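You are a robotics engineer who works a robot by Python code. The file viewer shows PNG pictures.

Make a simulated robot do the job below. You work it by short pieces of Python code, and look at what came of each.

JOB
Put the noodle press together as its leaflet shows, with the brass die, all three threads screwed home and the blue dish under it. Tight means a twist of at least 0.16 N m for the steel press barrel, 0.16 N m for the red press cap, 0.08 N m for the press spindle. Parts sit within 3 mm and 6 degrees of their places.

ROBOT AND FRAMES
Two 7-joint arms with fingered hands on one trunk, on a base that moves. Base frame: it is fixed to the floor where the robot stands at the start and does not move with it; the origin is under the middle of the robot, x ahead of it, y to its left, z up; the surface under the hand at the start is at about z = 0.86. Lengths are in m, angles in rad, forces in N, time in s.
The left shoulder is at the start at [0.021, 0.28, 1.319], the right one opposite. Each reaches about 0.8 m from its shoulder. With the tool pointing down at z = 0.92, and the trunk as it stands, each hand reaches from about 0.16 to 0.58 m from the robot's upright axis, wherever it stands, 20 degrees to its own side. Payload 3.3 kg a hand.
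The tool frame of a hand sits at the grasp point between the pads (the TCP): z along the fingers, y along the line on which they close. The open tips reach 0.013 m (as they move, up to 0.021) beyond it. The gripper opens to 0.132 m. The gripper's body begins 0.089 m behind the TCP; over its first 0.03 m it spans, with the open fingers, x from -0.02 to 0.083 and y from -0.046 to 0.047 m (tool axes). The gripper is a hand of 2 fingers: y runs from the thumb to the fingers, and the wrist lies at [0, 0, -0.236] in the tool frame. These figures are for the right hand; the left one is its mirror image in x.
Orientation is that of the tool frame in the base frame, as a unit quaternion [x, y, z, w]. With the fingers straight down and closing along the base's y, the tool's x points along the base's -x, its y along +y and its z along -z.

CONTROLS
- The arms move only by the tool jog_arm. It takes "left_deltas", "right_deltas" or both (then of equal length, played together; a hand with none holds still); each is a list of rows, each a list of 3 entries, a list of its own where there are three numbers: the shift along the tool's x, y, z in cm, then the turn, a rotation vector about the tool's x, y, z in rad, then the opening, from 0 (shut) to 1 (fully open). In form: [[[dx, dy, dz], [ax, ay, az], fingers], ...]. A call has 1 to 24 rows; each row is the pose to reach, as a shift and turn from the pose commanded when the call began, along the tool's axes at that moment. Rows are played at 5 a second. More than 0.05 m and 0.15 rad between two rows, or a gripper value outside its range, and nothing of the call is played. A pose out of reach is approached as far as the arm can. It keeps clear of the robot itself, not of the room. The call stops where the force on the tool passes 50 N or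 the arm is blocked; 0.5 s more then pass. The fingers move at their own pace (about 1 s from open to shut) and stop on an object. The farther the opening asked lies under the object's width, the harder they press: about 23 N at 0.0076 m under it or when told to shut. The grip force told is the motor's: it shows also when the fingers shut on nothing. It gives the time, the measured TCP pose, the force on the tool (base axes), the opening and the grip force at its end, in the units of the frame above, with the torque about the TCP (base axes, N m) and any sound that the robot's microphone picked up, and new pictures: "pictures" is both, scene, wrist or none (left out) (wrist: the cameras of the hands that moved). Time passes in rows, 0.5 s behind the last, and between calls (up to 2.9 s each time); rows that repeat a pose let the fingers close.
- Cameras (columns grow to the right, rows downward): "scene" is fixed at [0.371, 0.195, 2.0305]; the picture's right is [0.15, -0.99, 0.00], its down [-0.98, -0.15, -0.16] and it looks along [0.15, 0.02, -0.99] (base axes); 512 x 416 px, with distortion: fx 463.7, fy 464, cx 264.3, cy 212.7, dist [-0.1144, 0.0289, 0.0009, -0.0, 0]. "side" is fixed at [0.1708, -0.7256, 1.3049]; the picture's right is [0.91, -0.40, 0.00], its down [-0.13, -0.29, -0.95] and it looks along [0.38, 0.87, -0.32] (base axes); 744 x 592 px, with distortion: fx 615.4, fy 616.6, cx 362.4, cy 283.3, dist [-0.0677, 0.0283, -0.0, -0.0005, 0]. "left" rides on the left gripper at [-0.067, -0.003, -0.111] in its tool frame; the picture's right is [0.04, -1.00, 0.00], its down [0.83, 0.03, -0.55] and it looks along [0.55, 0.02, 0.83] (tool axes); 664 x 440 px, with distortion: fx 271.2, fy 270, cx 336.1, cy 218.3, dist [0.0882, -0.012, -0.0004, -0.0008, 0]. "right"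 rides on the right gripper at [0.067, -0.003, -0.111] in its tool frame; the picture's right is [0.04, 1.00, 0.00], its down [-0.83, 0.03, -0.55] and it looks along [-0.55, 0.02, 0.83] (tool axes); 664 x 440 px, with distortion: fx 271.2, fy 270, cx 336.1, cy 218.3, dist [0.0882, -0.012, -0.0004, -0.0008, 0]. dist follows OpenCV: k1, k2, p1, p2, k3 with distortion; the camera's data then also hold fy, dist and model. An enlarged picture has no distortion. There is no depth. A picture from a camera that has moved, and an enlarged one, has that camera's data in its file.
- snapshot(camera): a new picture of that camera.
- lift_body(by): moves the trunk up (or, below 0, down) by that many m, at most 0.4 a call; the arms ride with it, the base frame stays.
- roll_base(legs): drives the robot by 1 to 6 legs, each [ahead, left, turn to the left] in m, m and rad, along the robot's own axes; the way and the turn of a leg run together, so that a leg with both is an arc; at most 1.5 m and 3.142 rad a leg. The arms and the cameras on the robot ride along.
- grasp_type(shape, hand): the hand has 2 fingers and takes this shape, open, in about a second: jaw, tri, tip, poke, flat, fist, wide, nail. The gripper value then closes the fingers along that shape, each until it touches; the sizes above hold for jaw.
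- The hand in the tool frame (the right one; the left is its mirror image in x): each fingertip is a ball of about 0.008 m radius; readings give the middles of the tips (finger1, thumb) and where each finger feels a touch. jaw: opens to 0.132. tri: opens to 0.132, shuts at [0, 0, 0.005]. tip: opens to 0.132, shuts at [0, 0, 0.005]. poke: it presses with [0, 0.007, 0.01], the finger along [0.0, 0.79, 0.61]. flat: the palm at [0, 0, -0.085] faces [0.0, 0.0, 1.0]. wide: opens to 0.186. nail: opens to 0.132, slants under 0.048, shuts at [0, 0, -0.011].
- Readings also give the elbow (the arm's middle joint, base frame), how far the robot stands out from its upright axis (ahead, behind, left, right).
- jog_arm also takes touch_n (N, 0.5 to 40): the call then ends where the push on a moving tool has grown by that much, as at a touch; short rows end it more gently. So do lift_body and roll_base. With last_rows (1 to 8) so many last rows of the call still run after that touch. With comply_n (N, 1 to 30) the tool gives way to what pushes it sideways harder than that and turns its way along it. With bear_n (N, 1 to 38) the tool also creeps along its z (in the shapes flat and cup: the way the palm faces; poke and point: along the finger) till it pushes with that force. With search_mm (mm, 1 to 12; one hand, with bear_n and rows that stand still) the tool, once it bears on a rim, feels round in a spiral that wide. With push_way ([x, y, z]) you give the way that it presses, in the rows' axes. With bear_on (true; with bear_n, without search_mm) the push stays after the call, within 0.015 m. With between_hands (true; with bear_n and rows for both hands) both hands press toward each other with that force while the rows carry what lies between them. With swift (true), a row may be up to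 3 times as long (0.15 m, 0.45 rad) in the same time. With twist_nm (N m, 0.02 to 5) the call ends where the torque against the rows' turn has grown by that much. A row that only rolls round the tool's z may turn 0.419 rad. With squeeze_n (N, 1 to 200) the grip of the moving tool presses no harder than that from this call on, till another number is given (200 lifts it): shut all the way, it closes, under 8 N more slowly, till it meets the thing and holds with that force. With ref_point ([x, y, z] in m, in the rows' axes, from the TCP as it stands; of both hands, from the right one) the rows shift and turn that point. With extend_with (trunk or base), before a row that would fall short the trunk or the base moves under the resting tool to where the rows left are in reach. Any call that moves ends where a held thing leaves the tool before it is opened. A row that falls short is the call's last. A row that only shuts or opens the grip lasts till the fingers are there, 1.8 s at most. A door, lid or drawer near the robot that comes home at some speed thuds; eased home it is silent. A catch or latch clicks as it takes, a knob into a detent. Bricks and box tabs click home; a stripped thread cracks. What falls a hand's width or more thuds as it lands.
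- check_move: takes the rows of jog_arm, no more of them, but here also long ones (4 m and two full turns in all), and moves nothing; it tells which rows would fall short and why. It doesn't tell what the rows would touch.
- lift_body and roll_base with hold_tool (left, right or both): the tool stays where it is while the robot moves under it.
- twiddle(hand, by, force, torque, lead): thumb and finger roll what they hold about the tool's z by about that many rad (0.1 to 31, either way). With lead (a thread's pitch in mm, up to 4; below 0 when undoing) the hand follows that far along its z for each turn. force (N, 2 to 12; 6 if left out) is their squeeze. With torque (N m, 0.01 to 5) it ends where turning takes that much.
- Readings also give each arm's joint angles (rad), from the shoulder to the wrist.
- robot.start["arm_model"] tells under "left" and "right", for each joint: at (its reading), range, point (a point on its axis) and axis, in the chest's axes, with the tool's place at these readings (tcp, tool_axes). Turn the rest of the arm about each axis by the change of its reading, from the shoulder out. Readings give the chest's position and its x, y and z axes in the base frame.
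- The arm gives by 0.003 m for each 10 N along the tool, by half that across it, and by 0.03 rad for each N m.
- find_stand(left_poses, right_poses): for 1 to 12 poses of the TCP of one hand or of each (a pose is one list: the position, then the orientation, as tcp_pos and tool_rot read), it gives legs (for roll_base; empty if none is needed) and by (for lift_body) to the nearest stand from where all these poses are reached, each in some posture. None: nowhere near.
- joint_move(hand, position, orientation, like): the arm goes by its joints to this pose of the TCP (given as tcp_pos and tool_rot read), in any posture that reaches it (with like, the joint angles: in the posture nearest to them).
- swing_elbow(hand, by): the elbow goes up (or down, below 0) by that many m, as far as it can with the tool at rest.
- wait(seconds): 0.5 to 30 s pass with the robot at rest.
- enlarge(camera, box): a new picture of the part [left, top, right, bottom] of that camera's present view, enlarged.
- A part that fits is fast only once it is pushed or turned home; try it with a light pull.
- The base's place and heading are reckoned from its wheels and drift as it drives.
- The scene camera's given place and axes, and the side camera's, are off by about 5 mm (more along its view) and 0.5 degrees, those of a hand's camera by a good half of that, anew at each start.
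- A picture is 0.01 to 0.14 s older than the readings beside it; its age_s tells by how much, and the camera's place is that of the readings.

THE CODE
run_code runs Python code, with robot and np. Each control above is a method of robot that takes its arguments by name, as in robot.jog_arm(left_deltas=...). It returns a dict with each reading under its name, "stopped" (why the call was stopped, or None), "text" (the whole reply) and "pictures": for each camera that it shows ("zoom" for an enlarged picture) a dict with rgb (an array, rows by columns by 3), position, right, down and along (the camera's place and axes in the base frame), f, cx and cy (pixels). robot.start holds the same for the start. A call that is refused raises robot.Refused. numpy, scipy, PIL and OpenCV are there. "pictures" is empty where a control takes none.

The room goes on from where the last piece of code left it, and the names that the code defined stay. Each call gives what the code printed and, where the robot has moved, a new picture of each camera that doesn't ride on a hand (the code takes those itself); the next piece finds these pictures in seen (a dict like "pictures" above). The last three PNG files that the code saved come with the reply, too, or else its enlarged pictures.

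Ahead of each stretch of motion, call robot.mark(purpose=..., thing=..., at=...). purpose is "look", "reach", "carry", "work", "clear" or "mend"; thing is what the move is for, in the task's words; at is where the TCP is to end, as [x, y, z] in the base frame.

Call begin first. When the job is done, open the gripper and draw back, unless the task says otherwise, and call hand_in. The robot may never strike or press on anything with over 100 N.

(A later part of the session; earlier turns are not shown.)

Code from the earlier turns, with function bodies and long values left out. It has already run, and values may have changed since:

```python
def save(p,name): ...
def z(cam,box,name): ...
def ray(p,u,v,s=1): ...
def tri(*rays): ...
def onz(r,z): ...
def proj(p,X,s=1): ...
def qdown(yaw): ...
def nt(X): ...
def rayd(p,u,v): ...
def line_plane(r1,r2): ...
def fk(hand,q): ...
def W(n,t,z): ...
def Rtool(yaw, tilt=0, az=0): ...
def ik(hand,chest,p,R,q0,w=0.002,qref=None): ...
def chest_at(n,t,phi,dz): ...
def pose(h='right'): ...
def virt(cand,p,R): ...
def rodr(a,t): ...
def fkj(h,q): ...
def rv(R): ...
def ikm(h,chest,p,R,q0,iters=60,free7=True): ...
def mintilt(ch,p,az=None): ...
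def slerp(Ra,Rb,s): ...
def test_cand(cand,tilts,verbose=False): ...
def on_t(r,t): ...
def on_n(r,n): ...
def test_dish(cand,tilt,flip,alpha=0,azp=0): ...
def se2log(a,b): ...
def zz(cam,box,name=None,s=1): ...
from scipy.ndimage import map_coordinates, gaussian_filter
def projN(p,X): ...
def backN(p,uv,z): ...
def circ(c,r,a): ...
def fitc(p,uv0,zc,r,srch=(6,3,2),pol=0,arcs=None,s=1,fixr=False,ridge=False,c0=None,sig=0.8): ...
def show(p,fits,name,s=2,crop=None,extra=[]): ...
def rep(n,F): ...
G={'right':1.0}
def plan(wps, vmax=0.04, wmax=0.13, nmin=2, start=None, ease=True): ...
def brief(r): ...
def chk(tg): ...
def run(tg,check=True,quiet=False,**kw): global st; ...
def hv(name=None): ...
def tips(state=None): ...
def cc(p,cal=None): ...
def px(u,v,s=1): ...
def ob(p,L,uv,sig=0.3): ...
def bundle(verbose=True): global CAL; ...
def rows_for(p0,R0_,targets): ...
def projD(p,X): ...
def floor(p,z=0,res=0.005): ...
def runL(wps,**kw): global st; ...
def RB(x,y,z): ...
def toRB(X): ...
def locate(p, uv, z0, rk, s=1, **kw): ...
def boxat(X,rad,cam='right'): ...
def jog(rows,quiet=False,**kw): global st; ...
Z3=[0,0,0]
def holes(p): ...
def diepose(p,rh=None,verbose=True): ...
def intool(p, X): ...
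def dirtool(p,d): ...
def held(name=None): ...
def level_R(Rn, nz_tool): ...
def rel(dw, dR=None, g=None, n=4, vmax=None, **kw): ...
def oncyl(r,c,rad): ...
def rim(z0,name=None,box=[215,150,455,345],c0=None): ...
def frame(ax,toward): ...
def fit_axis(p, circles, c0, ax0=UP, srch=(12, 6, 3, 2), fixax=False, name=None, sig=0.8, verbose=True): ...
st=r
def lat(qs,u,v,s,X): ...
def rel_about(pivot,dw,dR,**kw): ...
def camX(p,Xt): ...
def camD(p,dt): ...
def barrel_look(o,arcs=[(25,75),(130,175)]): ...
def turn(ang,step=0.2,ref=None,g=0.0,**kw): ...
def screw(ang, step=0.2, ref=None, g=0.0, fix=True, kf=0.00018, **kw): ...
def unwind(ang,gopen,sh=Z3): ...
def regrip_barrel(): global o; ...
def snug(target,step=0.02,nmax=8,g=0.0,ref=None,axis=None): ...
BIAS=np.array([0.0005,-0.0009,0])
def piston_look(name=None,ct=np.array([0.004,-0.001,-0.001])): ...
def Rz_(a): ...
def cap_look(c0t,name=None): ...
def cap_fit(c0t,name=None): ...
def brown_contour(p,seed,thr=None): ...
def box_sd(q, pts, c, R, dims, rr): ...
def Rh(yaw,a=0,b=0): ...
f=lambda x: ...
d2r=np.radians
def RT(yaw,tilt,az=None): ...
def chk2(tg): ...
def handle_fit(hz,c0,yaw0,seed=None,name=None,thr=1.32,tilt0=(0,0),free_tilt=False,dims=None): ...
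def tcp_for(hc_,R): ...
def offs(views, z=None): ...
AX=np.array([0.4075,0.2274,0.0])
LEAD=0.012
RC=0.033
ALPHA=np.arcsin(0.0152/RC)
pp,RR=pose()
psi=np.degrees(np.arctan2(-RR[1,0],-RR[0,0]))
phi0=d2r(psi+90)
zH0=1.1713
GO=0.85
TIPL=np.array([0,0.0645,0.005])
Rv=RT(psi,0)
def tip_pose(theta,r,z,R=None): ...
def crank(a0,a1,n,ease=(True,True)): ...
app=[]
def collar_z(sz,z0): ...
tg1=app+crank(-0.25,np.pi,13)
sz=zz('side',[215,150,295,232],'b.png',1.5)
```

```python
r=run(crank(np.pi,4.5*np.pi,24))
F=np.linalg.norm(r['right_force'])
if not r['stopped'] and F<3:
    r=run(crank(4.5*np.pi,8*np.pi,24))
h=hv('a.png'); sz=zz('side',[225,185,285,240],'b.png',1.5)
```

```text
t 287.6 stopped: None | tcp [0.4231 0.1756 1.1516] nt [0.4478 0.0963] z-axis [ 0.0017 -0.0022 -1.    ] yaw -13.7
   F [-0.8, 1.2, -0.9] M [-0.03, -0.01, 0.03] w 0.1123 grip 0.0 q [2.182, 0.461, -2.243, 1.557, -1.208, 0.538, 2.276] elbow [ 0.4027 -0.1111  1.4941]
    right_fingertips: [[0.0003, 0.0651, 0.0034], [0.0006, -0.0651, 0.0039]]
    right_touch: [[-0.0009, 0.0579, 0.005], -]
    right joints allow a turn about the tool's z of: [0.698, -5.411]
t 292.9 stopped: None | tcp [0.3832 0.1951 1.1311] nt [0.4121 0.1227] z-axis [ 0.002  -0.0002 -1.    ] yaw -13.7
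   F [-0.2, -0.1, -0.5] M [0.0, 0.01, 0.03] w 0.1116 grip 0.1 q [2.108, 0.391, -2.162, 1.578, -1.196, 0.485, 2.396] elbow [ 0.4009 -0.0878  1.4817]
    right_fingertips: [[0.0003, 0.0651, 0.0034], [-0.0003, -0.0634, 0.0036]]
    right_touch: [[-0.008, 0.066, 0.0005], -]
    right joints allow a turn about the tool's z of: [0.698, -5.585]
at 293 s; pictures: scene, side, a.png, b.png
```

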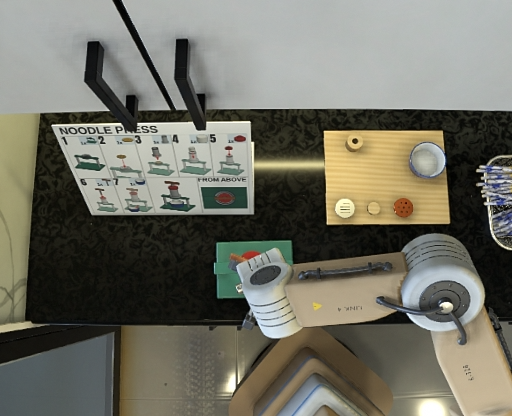

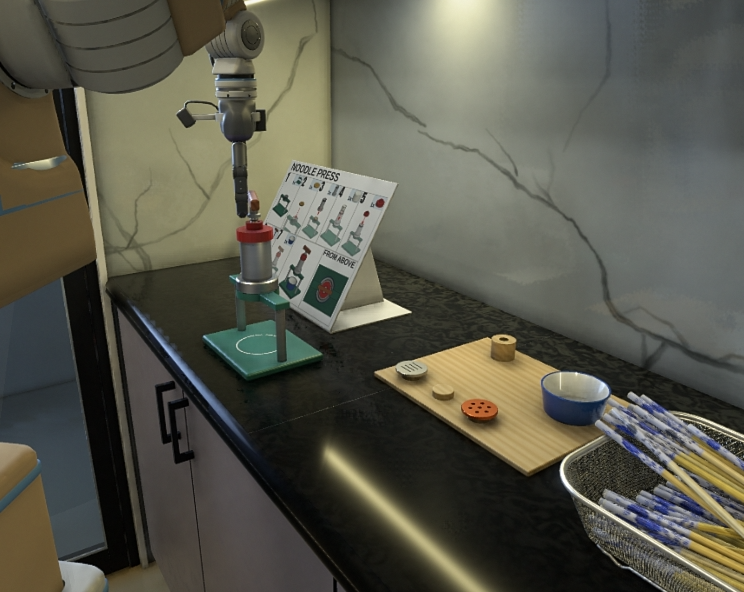

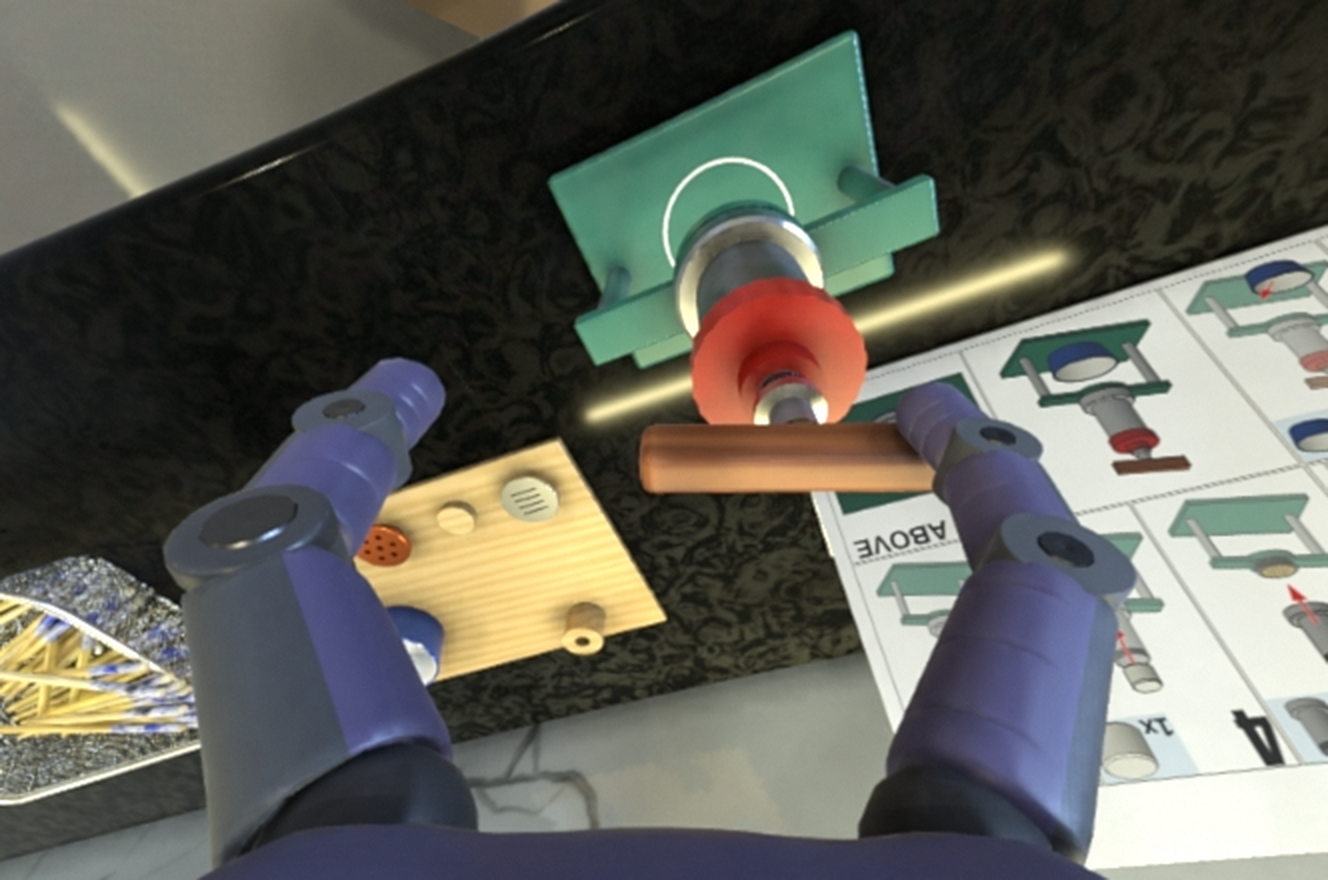

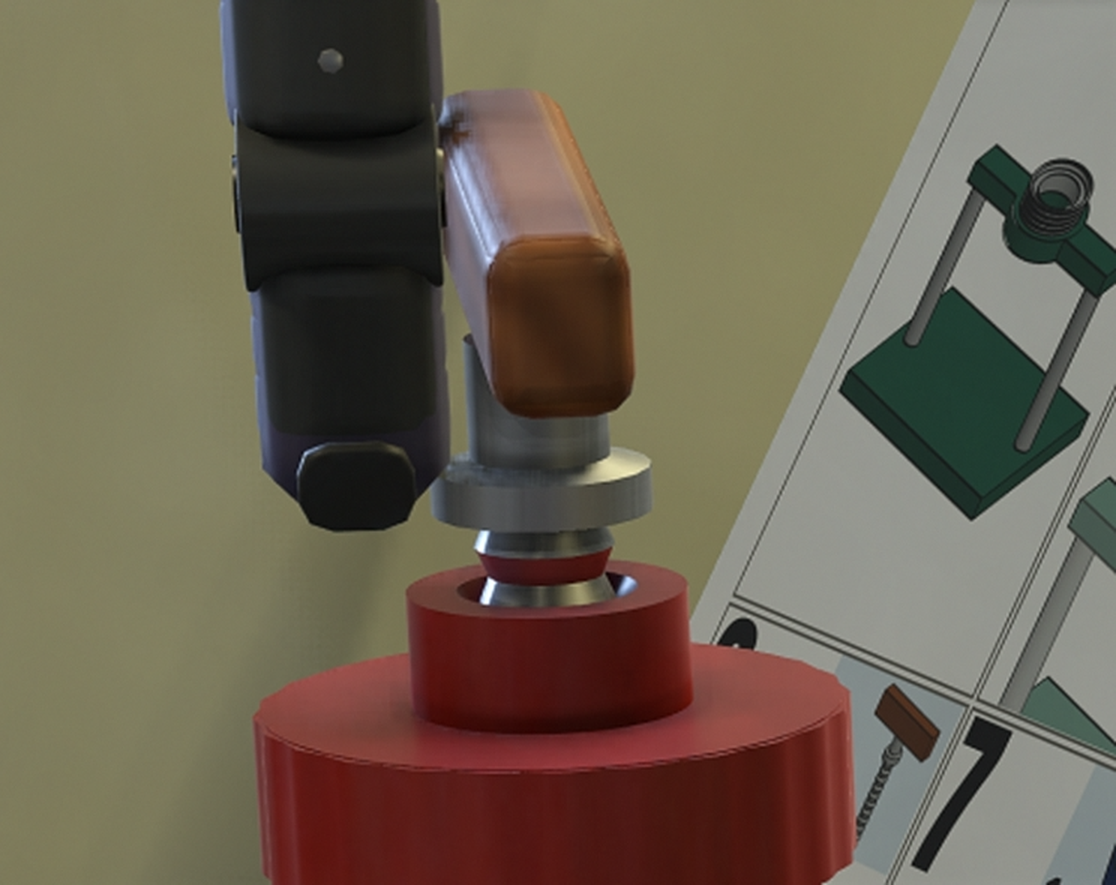

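```python
tgA=crank(8*np.pi,9*np.pi,9)
zH=zH0-LEAD*4.5; pA=tgA[-1][0]; ey=Rv[:,1].copy(); ey[2]=0; ex=np.array([ey[1],-ey[0],0])
Re=RT(-11.5,0); pE=AX+[0,0,zH+0.0048]
G['right']=GO
tgB=plan([(pA+0.006*ex+0.012*ey,Rv,GO),(pE+0.020*ex-0.012*ey,Re,GO),(pE+0.010*ex-0.001*ey,Re,GO),(pE,Re,0.82)],vmax=0.022,start=(pA,Rv))
print(len(tgB)); r=run(tgA+tgB)
hz=zz('right',[200,130,470,280])
oh=handle_fit(hz,pose()[0]-[0,0,0.0048],d2r(78.5),name='a.png',thr=1.25); sz=zz('side',[225,185,285,240],'b.png',1.5)
```

```text
7
t 296.5 stopped: None | tcp [0.4089 0.2272 1.1197] nt [0.4432 0.1497] z-axis [-0.002   0.0002 -1.    ] yaw -11.7
   F [0.0, -0.6, 0.1] M [0.03, 0.0, -0.04] w 0.1083 grip 0.0 q [2.046, 0.288, -2.25, 1.316, -1.159, 0.565, 2.22] elbow [ 0.3878 -0.0585  1.4744]
    right_fingertips: [[0.0, 0.0619, 0.0052], [0.0002, -0.0632, 0.0058]]
    right joints allow a turn about the tool's z of: [0.873, -5.411]
{'c': array([0.4085, 0.2257, 1.1173]), 'yaw': np.float64(1.425583339219711), 'res': np.float64(2.2198011400039945), 'ct': array([-0.0013,  0.0002,  0.0032]), 'dt': array([ 0.0555,  0.9985, -0.0007])} 81.67990868145621
at 296 s; pictures: scene, side, a.png, b.png
```

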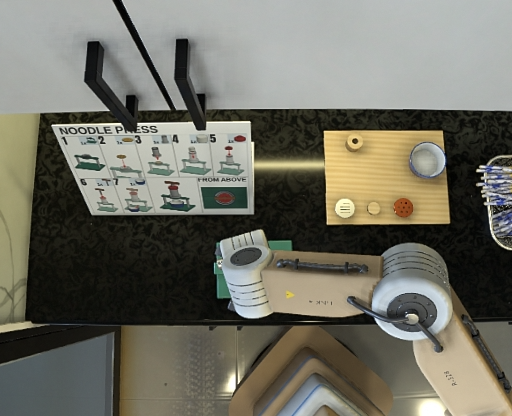

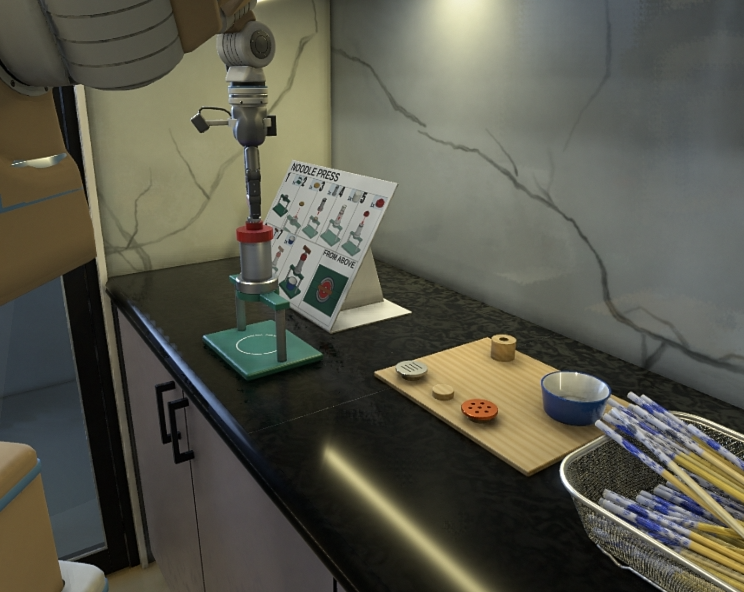

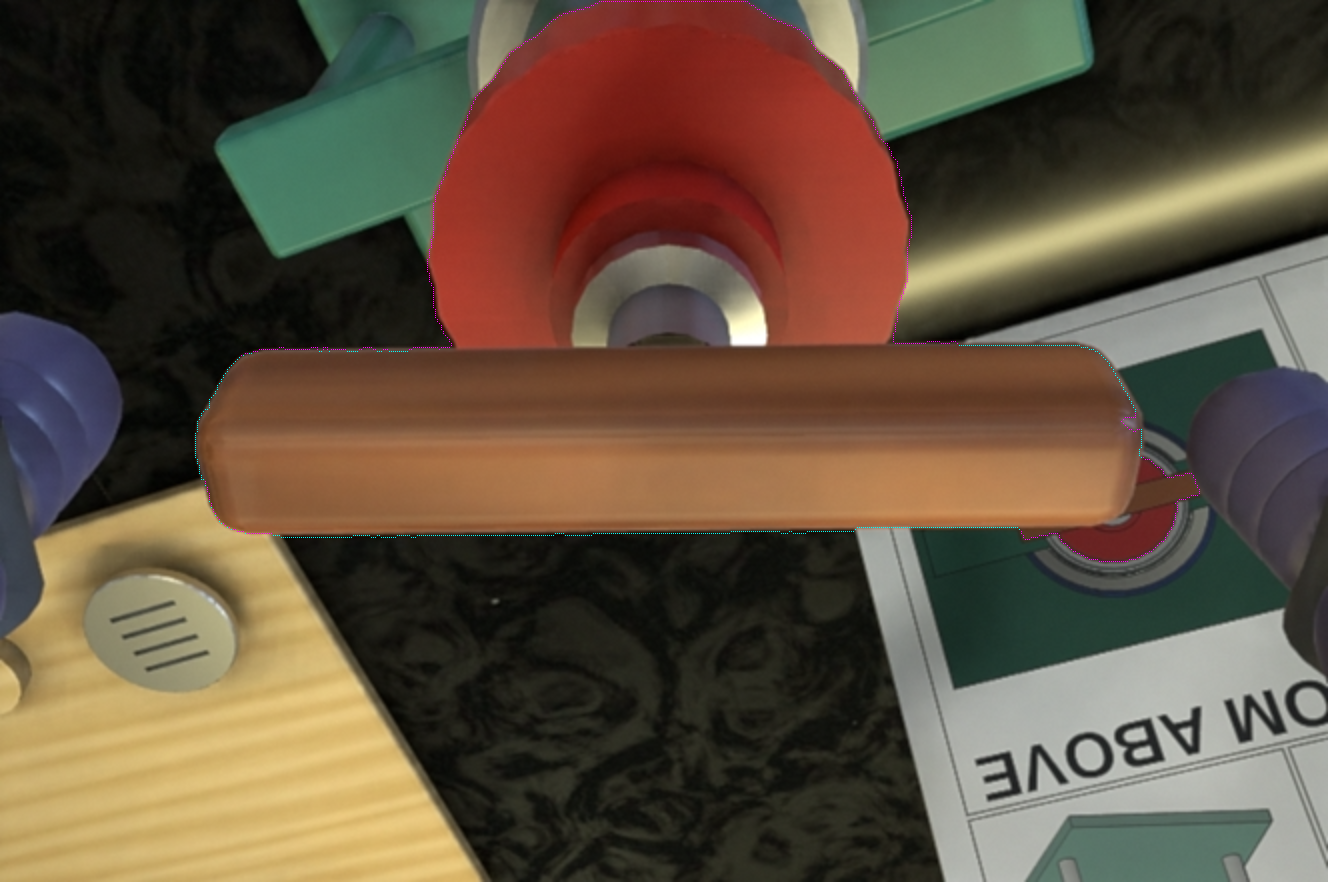

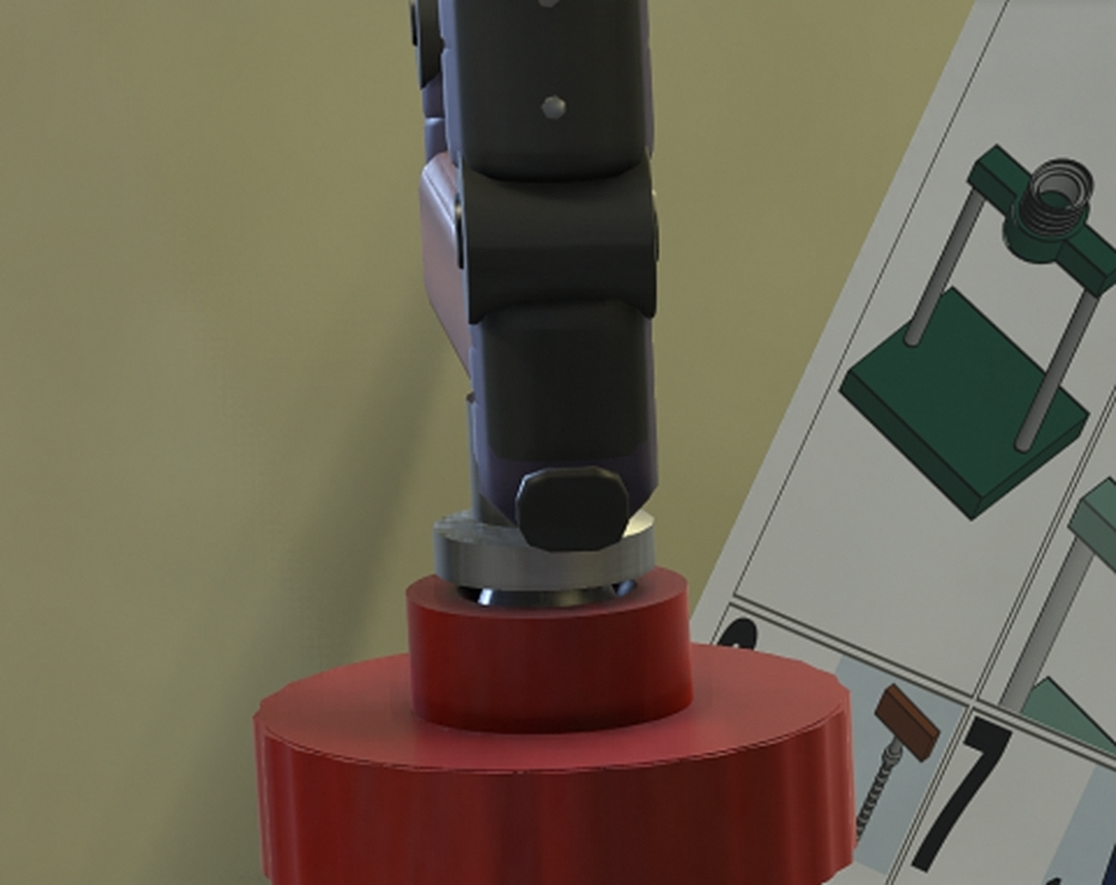

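```python
sh=np.array([-0.11,0.04,-0.1]); ro=np.array([0,0,-0.055])
r=jog([(sh,ro,0.76),(sh,ro,0.0),(sh,ro,0.0),(sh,ro,0.0)],squeeze_n=12)
a=np.r_[np.arange(1,7)*0.09,0.54+np.arange(1,15)*0.03]
r=jog([(np.array([0,0,100*LEAD*x/2/np.pi]),[0,0,x],0.0) for x in a],twist_nm=0.08)
sz=zz('side',[225,185,285,240],'b.png',1.5)
```

```text
t 298.5 stopped: None | tcp [0.4093 0.2271 1.1216] nt [0.4436 0.1495] z-axis [-0.002   0.0001 -1.    ] yaw -8.4
   F [0.1, 1.6, 0.7] M [-0.08, 0.01, 0.01] w 0.0839 grip 11.1 q [2.051, 0.283, -2.262, 1.307, -1.154, 0.579, 2.162] elbow [ 0.3851 -0.057   1.4713]
    right_mean force: [0.2, 1.31, 0.18]
    right_fingertips: [[0.0007, 0.0505, 0.0047], [-0.0004, -0.0505, 0.0047]]
    right_touch: [[0.0012, 0.0452, 0.005], [0.0, -0.0446, 0.0046]]
    right joints allow a turn about the tool's z of: [0.873, -5.236]
t 300.4 stopped: stopped in row 7 (right hand): the torque grew by the amount asked; the commanded pose is now the measured one | tcp [0.4093 0.2277 1.1204] nt [0.4437 0.1501] z-axis [ 0.0006 -0.0044 -1.    ] yaw -38.9
   F [2.0, -1.3, 0.2] M [-0.06, 0.01, -0.11] w 0.0822 grip 11.8 q [1.99, 0.302, -2.136, 1.257, -1.281, 0.508, 2.621] elbow [ 0.3912 -0.0562  1.4549]
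    right_fingertips: [[0.0004, 0.049, 0.0058], [-0.0001, -0.0528, 0.0061]]
    right_touch: [[-0.0004, 0.044, 0.0051], [0.0, -0.0462, 0.0049]]
    right joints allow a turn about the tool's z of: [0.349, -5.76]
    stopped in row 7 (right hand): the torque grew by the amount asked; the commanded pose is now the measured one
at 300 s; pictures: scene, side, b.png
```

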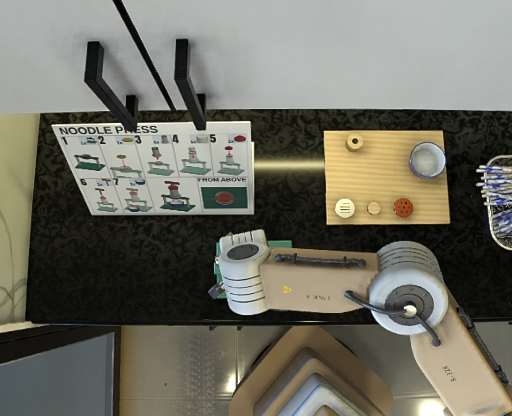

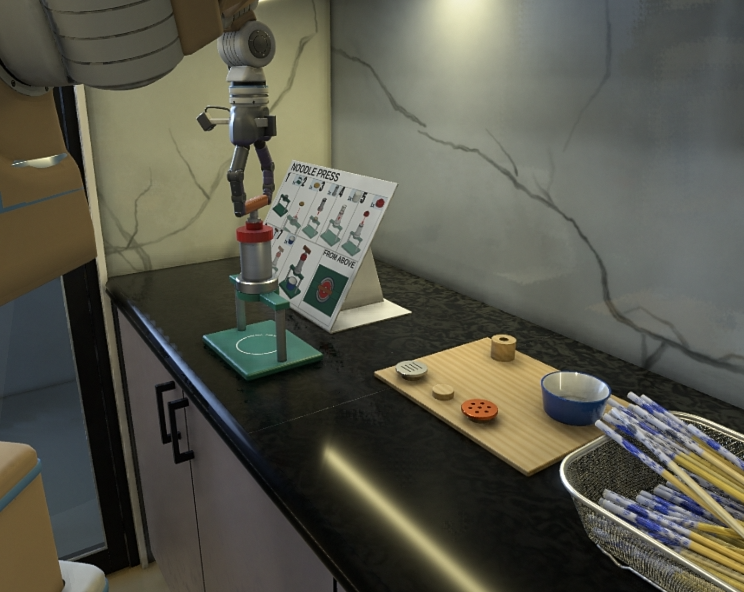

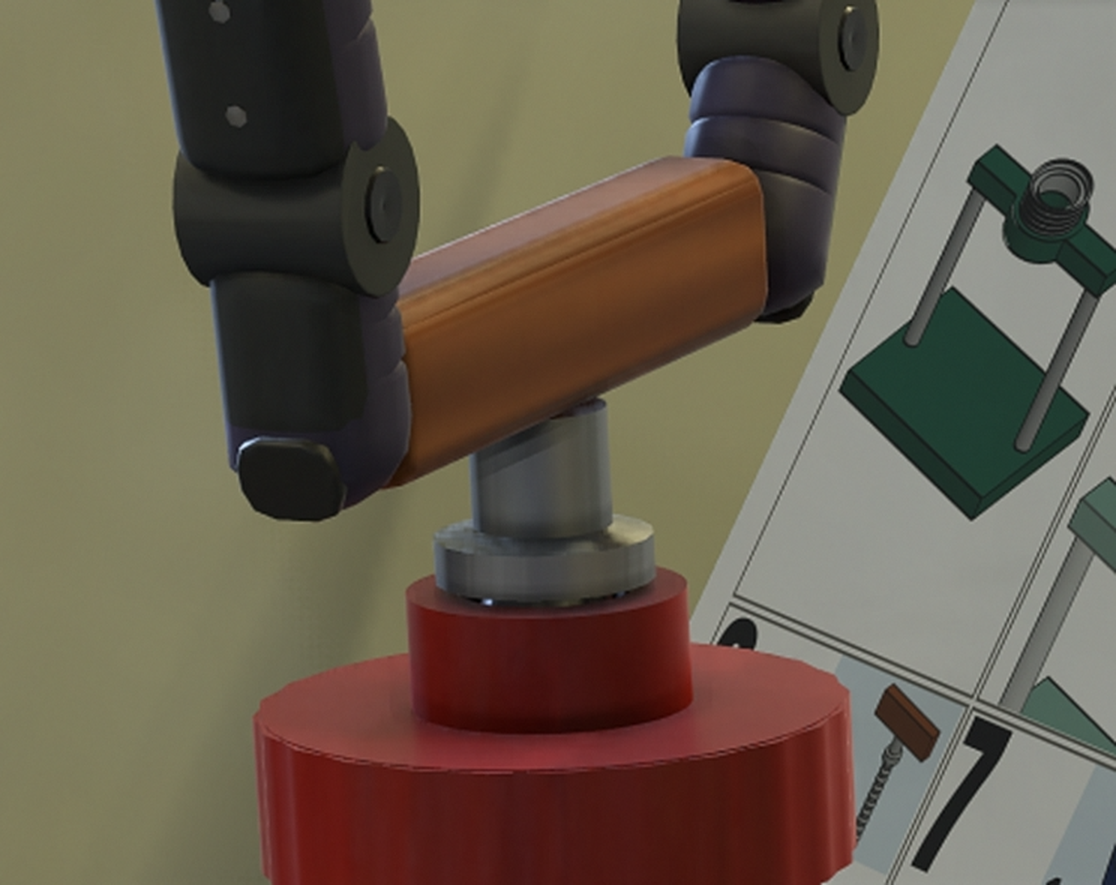

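```python
print(st['text'][:900])
r=snug(0.125,step=0.014,nmax=5)
sz=zz('side',[225,185,285,240],'b.png',1.5)
```

```text
clock: 300.4
left_tcp_pos: [-0.289, 0.3085, 0.9677]
left_tool_rot: [-0.582, 0.803, -0.053, -0.117]
left_force: [0.0, -0.5, -0.3]
left_torque: [-0.01, 0.01, 0.01]
left_width: 0.1316
left_gripper_force: 0.1
left_shape: jaw
left_fingertips: [[-0.0001, 0.0742, 0.0046], [0.0001, -0.0747, 0.0052]]
left_joint angles: [1.353, 1.23, -1.747, 2.206, -1.443, -0.072, -1.946]
left_elbow: [-0.4405, 0.3468, 1.3239]
right_tcp_pos: [0.4093, 0.2277, 1.1204]
right_tool_rot: [0.333, 0.943, -0.002, 0.001]
right_force: [2.0, -1.3, 0.2]
right_torque: [-0.06, 0.01, -0.11]
right_width: 0.0822
right_gripper_force: 11.8
right_shape: jaw
right_fingertips: [[0.0004, 0.049, 0.0058], [-0.0001, -0.0528, 0.0061]]
right_touch: [[-0.0004, 0.044, 0.0051], [0.0, -0.0462, 0.0049]]
right_joint angles: [1.99, 0.302, -2.136, 1.257, -1.281, 0.508, 2.621]
right_elbow: [0.3949, 0.0153, 1.4549]
right joints allow a turn about the to
(np.float64(-39.5), 0.05, [2.5, -0.5, 0.7], None)
(np.float64(-39.6), 0.12, [1.7, 0.2, -0.5], None)
(np.float64(-40.6), 0.1, [2.7, -1.2, 0.1], None)
(np.float64(-41.7), 0.11, [-1.0, -0.8, -0.6], None)
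(np.float64(-41.9), 0.1, [1.1, -0.7, -0.3], None)
at 303 s; pictures: scene, side, b.png
```

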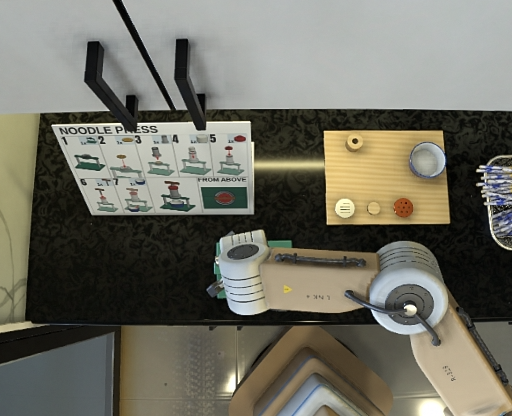

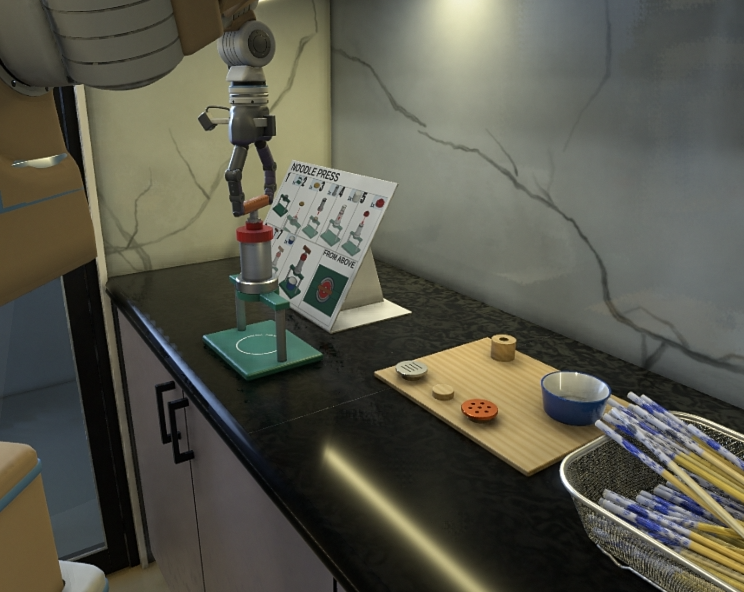

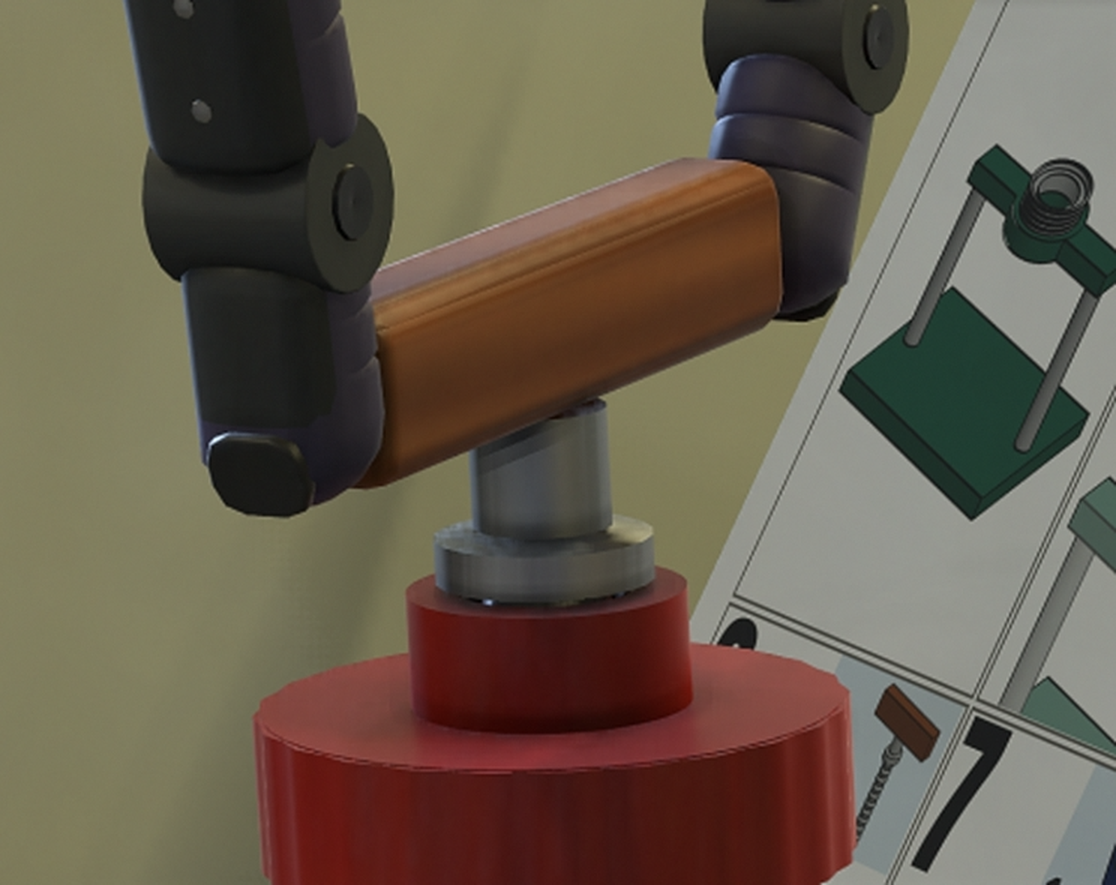

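```python
r=jog([(Z3,[0,0,x],0.0) for x in (0.018,0.036,0.052)])
print(r.get('heard'))
sz=zz('side',[225,185,285,240],'b.png',1.5)
```

```text
t 304.0 stopped: None | tcp [0.4094 0.2277 1.1204] nt [0.4438 0.1501] z-axis [-0.0015 -0.0037 -1.    ] yaw -44.9
   F [0.6, -2.5, 0.7] M [-0.04, 0.0, 0.16] w 0.082 grip 12.0 q [1.976, 0.304, -2.114, 1.241, -1.306, 0.496, 2.71] elbow [ 0.3936 -0.0525  1.4519]
    right_fingertips: [[0.0004, 0.049, 0.0058], [-0.0001, -0.0528, 0.0061]]
    right_touch: [[-0.0004, 0.0445, 0.005], [0.0007, -0.0468, 0.0027]]
    right joints allow a turn about the tool's z of: [0.349, -5.934]
None
at 304 s; pictures: scene, side, b.png
```

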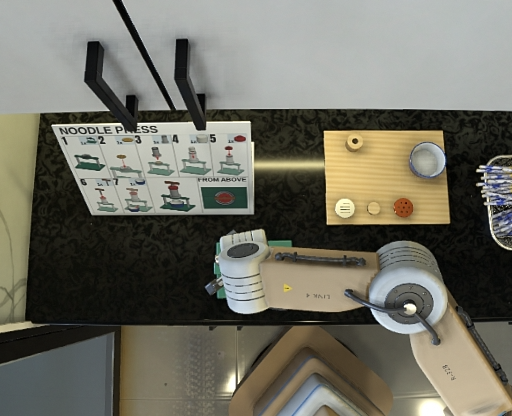

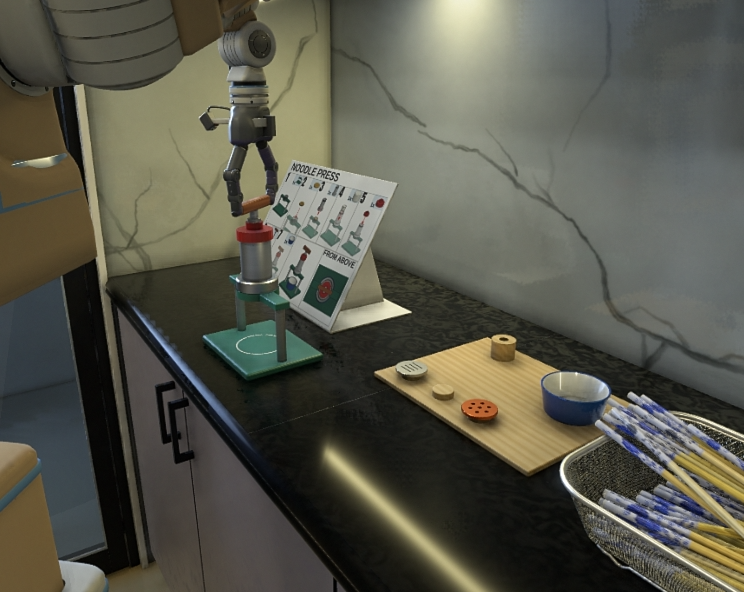

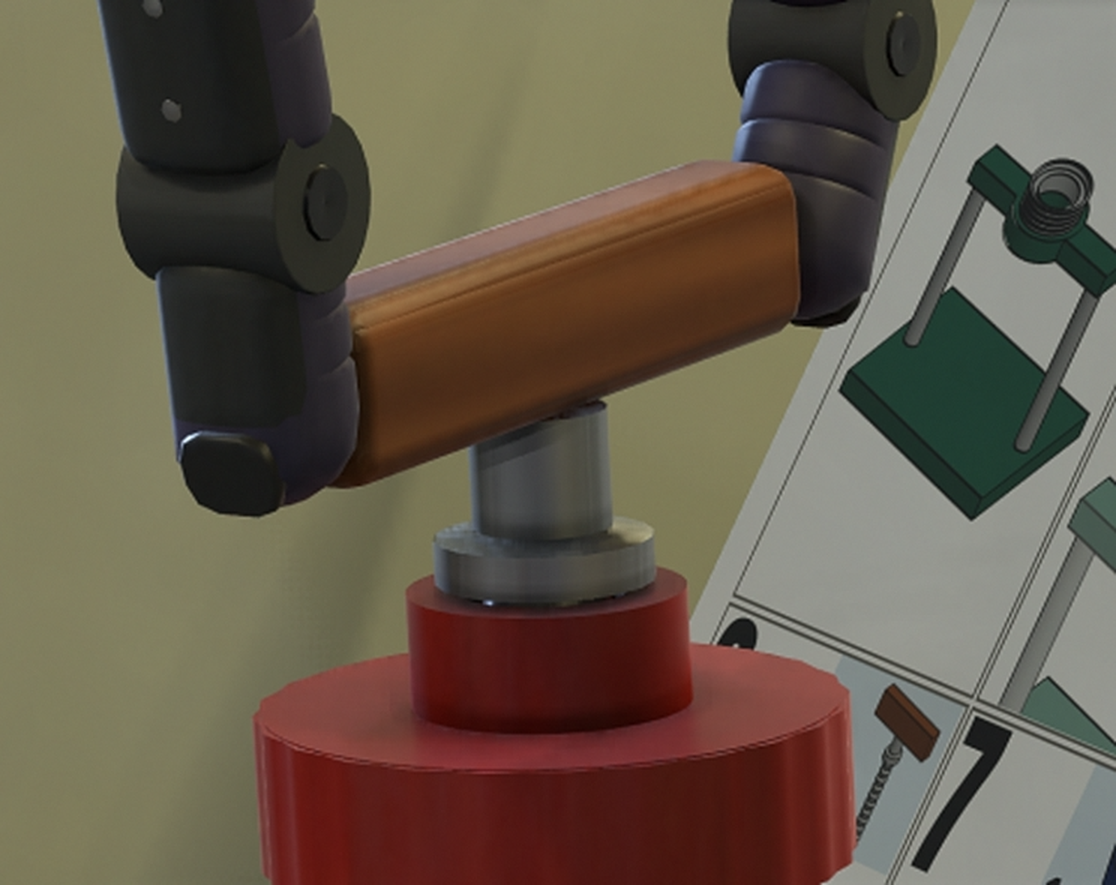

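```python
h=hv('a.png'); h['cam']='right'; h['tcp']=pose()[0]; h['Rt']=pose()[1]
ds=zz('side',[525,355,635,440],'b.png',1.5); dc=zz('scene',[395,130,465,188],'c.png',2)
print(h.keys())
```

```text
dict_keys(['position', 'right', 'down', 'along', 'f', 'cx', 'cy', 'fy', 'dist', 'model', 'age_s', 'rgb', 'cam', 'tcp', 'Rt'])
at 304 s; pictures: a.png, b.png, c.png
```

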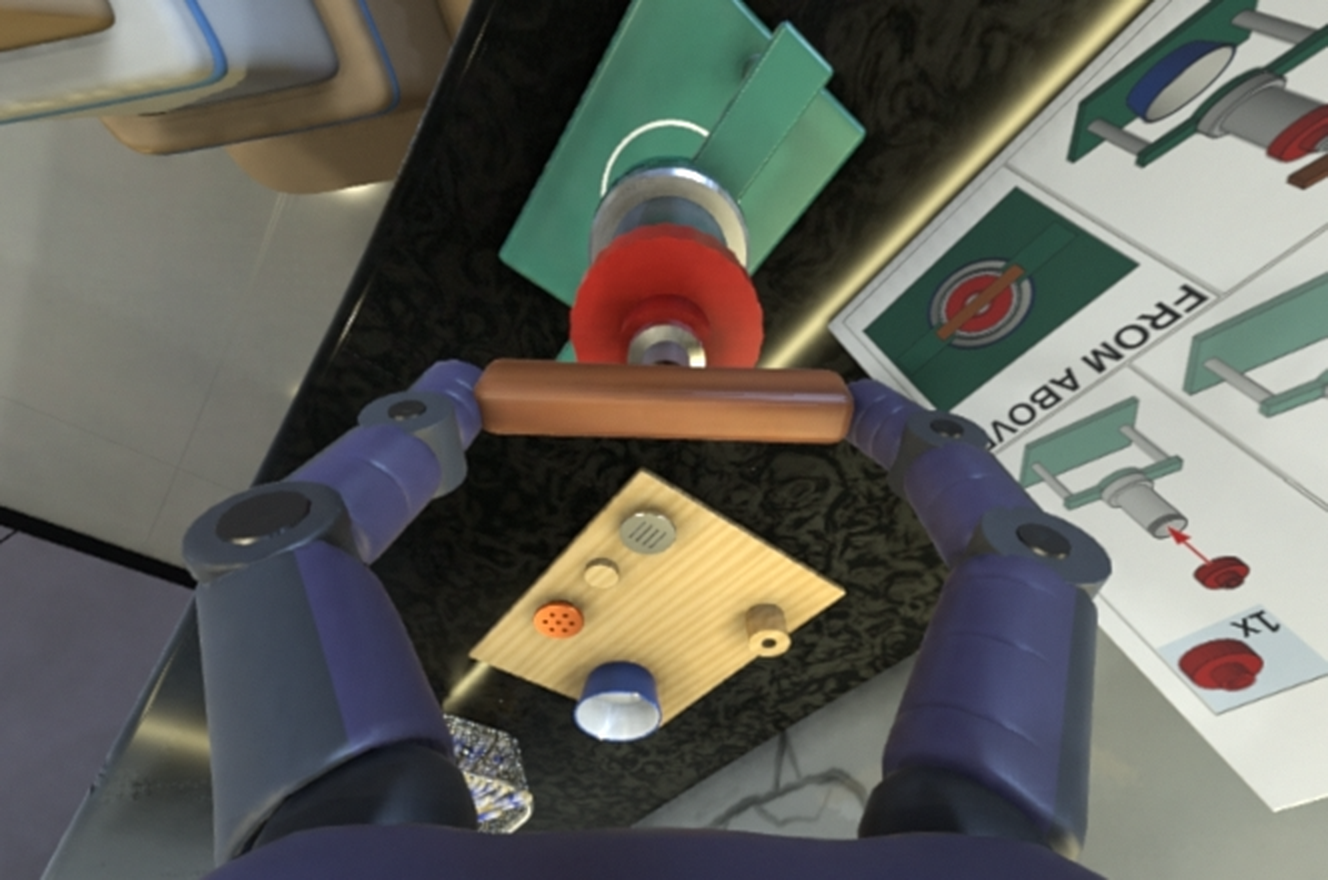

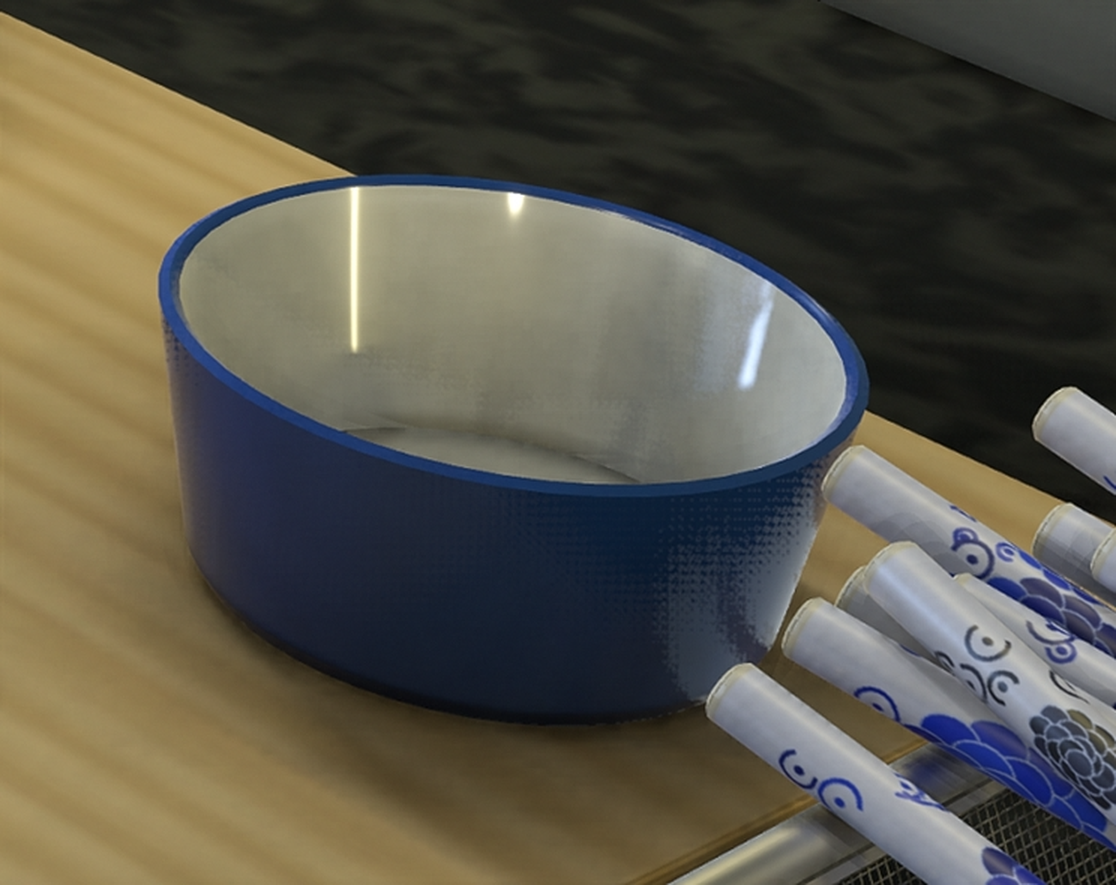

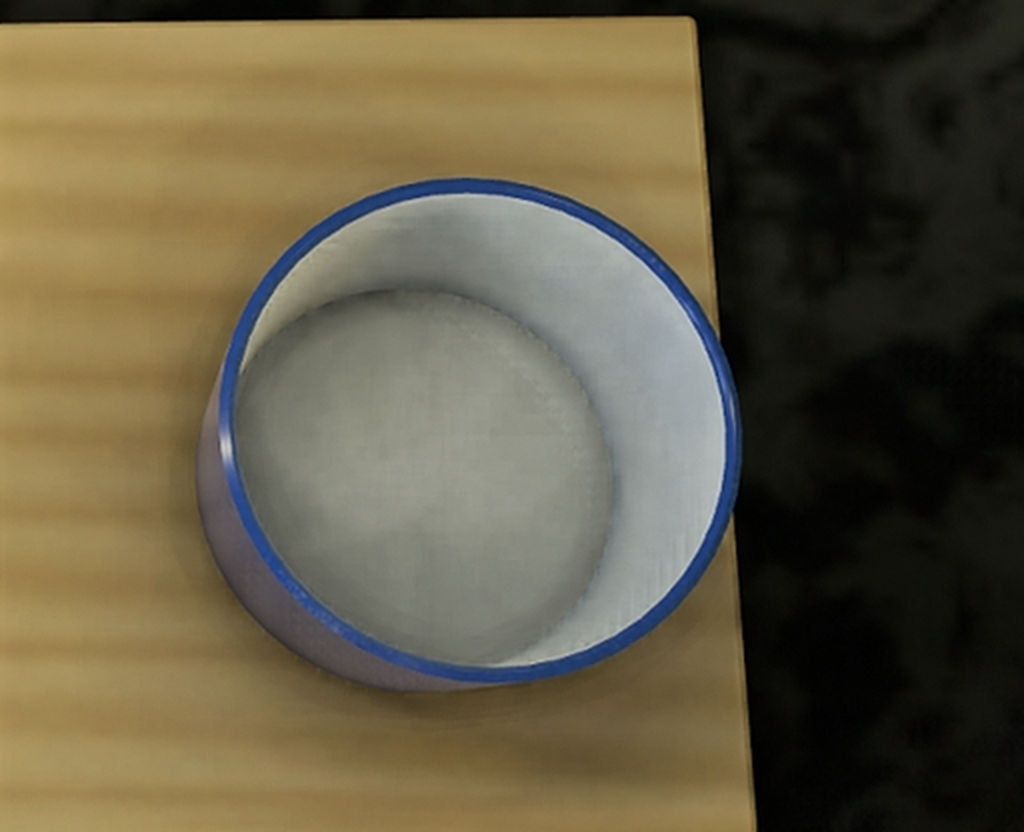

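```python
qd,qc2=cc(ds),cc(dc)
D0=np.array([0.7465,-0.162,0.908])
Fa=fitc(qd,None,0.908,0.044,c0=D0,srch=(10,4,2),pol=-1); Fb=fitc(qc2,None,0.908,0.044,c0=D0,srch=(6,3,2),pol=-1)
X,e=tri(ray(qd,*Fa['uv'],1),ray(qc2,*Fb['uv'],1)); print('inner rim',X,e,Fa['r'],Fb['r'],Fa['c'],Fb['c'])
DR=X.copy()
Fa=fitc(qd,None,X[2],0.044,c0=X,srch=(4,2),pol=-1); Fo=fitc(qc2,None,X[2],0.0467,c0=X,srch=(3,2),pol=1,arcs=[(-100,60)]); print(Fa['c'],Fa['r'],Fo['c'],Fo['r'])
Ff=fitc(qd,None,0.870,0.040,c0=[X[0],X[1],0.870],srch=(10,5,3),pol=1,arcs=[(175,290)]); print('foot',Ff['c'],Ff['r'])
show(qd,[Fa,Ff],'a.png',s=1.5)
# knuckles in the tool frame
q=cc(h); pp,RR=pose()
for nm,(u,v),xx in [('th1',(405,410),.0105),('th2',(262,515),.0125),('f1',(947,428),.0095),('f2',(1043,541),.0105)]:
    o_,d=ray(q,u,v,2); a=intool(h,o_)-BIAS; b=intool(h,o_+d)-BIAS-a; print(nm,a+b*(xx-a[0])/b[0])
sk=zz('side',[215,130,290,230],'b.png',1.5); print(st['right_fingertips'])
```

```text
inner rim [ 0.7471 -0.162   0.9081] [0.03, 0.03] 0.043910238862699506 0.04407396367817471 [ 0.7473 -0.1618  0.908 ] [ 0.7471 -0.162   0.908 ]
[ 0.7472 -0.162   0.9081] 0.04389329730075939 [ 0.7462 -0.1623  0.9081] 0.0477531835199559
foot [ 0.744  -0.1647  0.87  ] 0.036975962221902615
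th1 [ 0.0105 -0.0528 -0.0203]
th2 [ 0.0125 -0.0591 -0.0534]
f1 [ 0.0095  0.0563 -0.0181]
f2 [ 0.0105  0.0564 -0.0517]
[[0.0004, 0.049, 0.0058], [-0.0001, -0.0528, 0.0061]]
at 304 s; pictures: a.png, b.png
```

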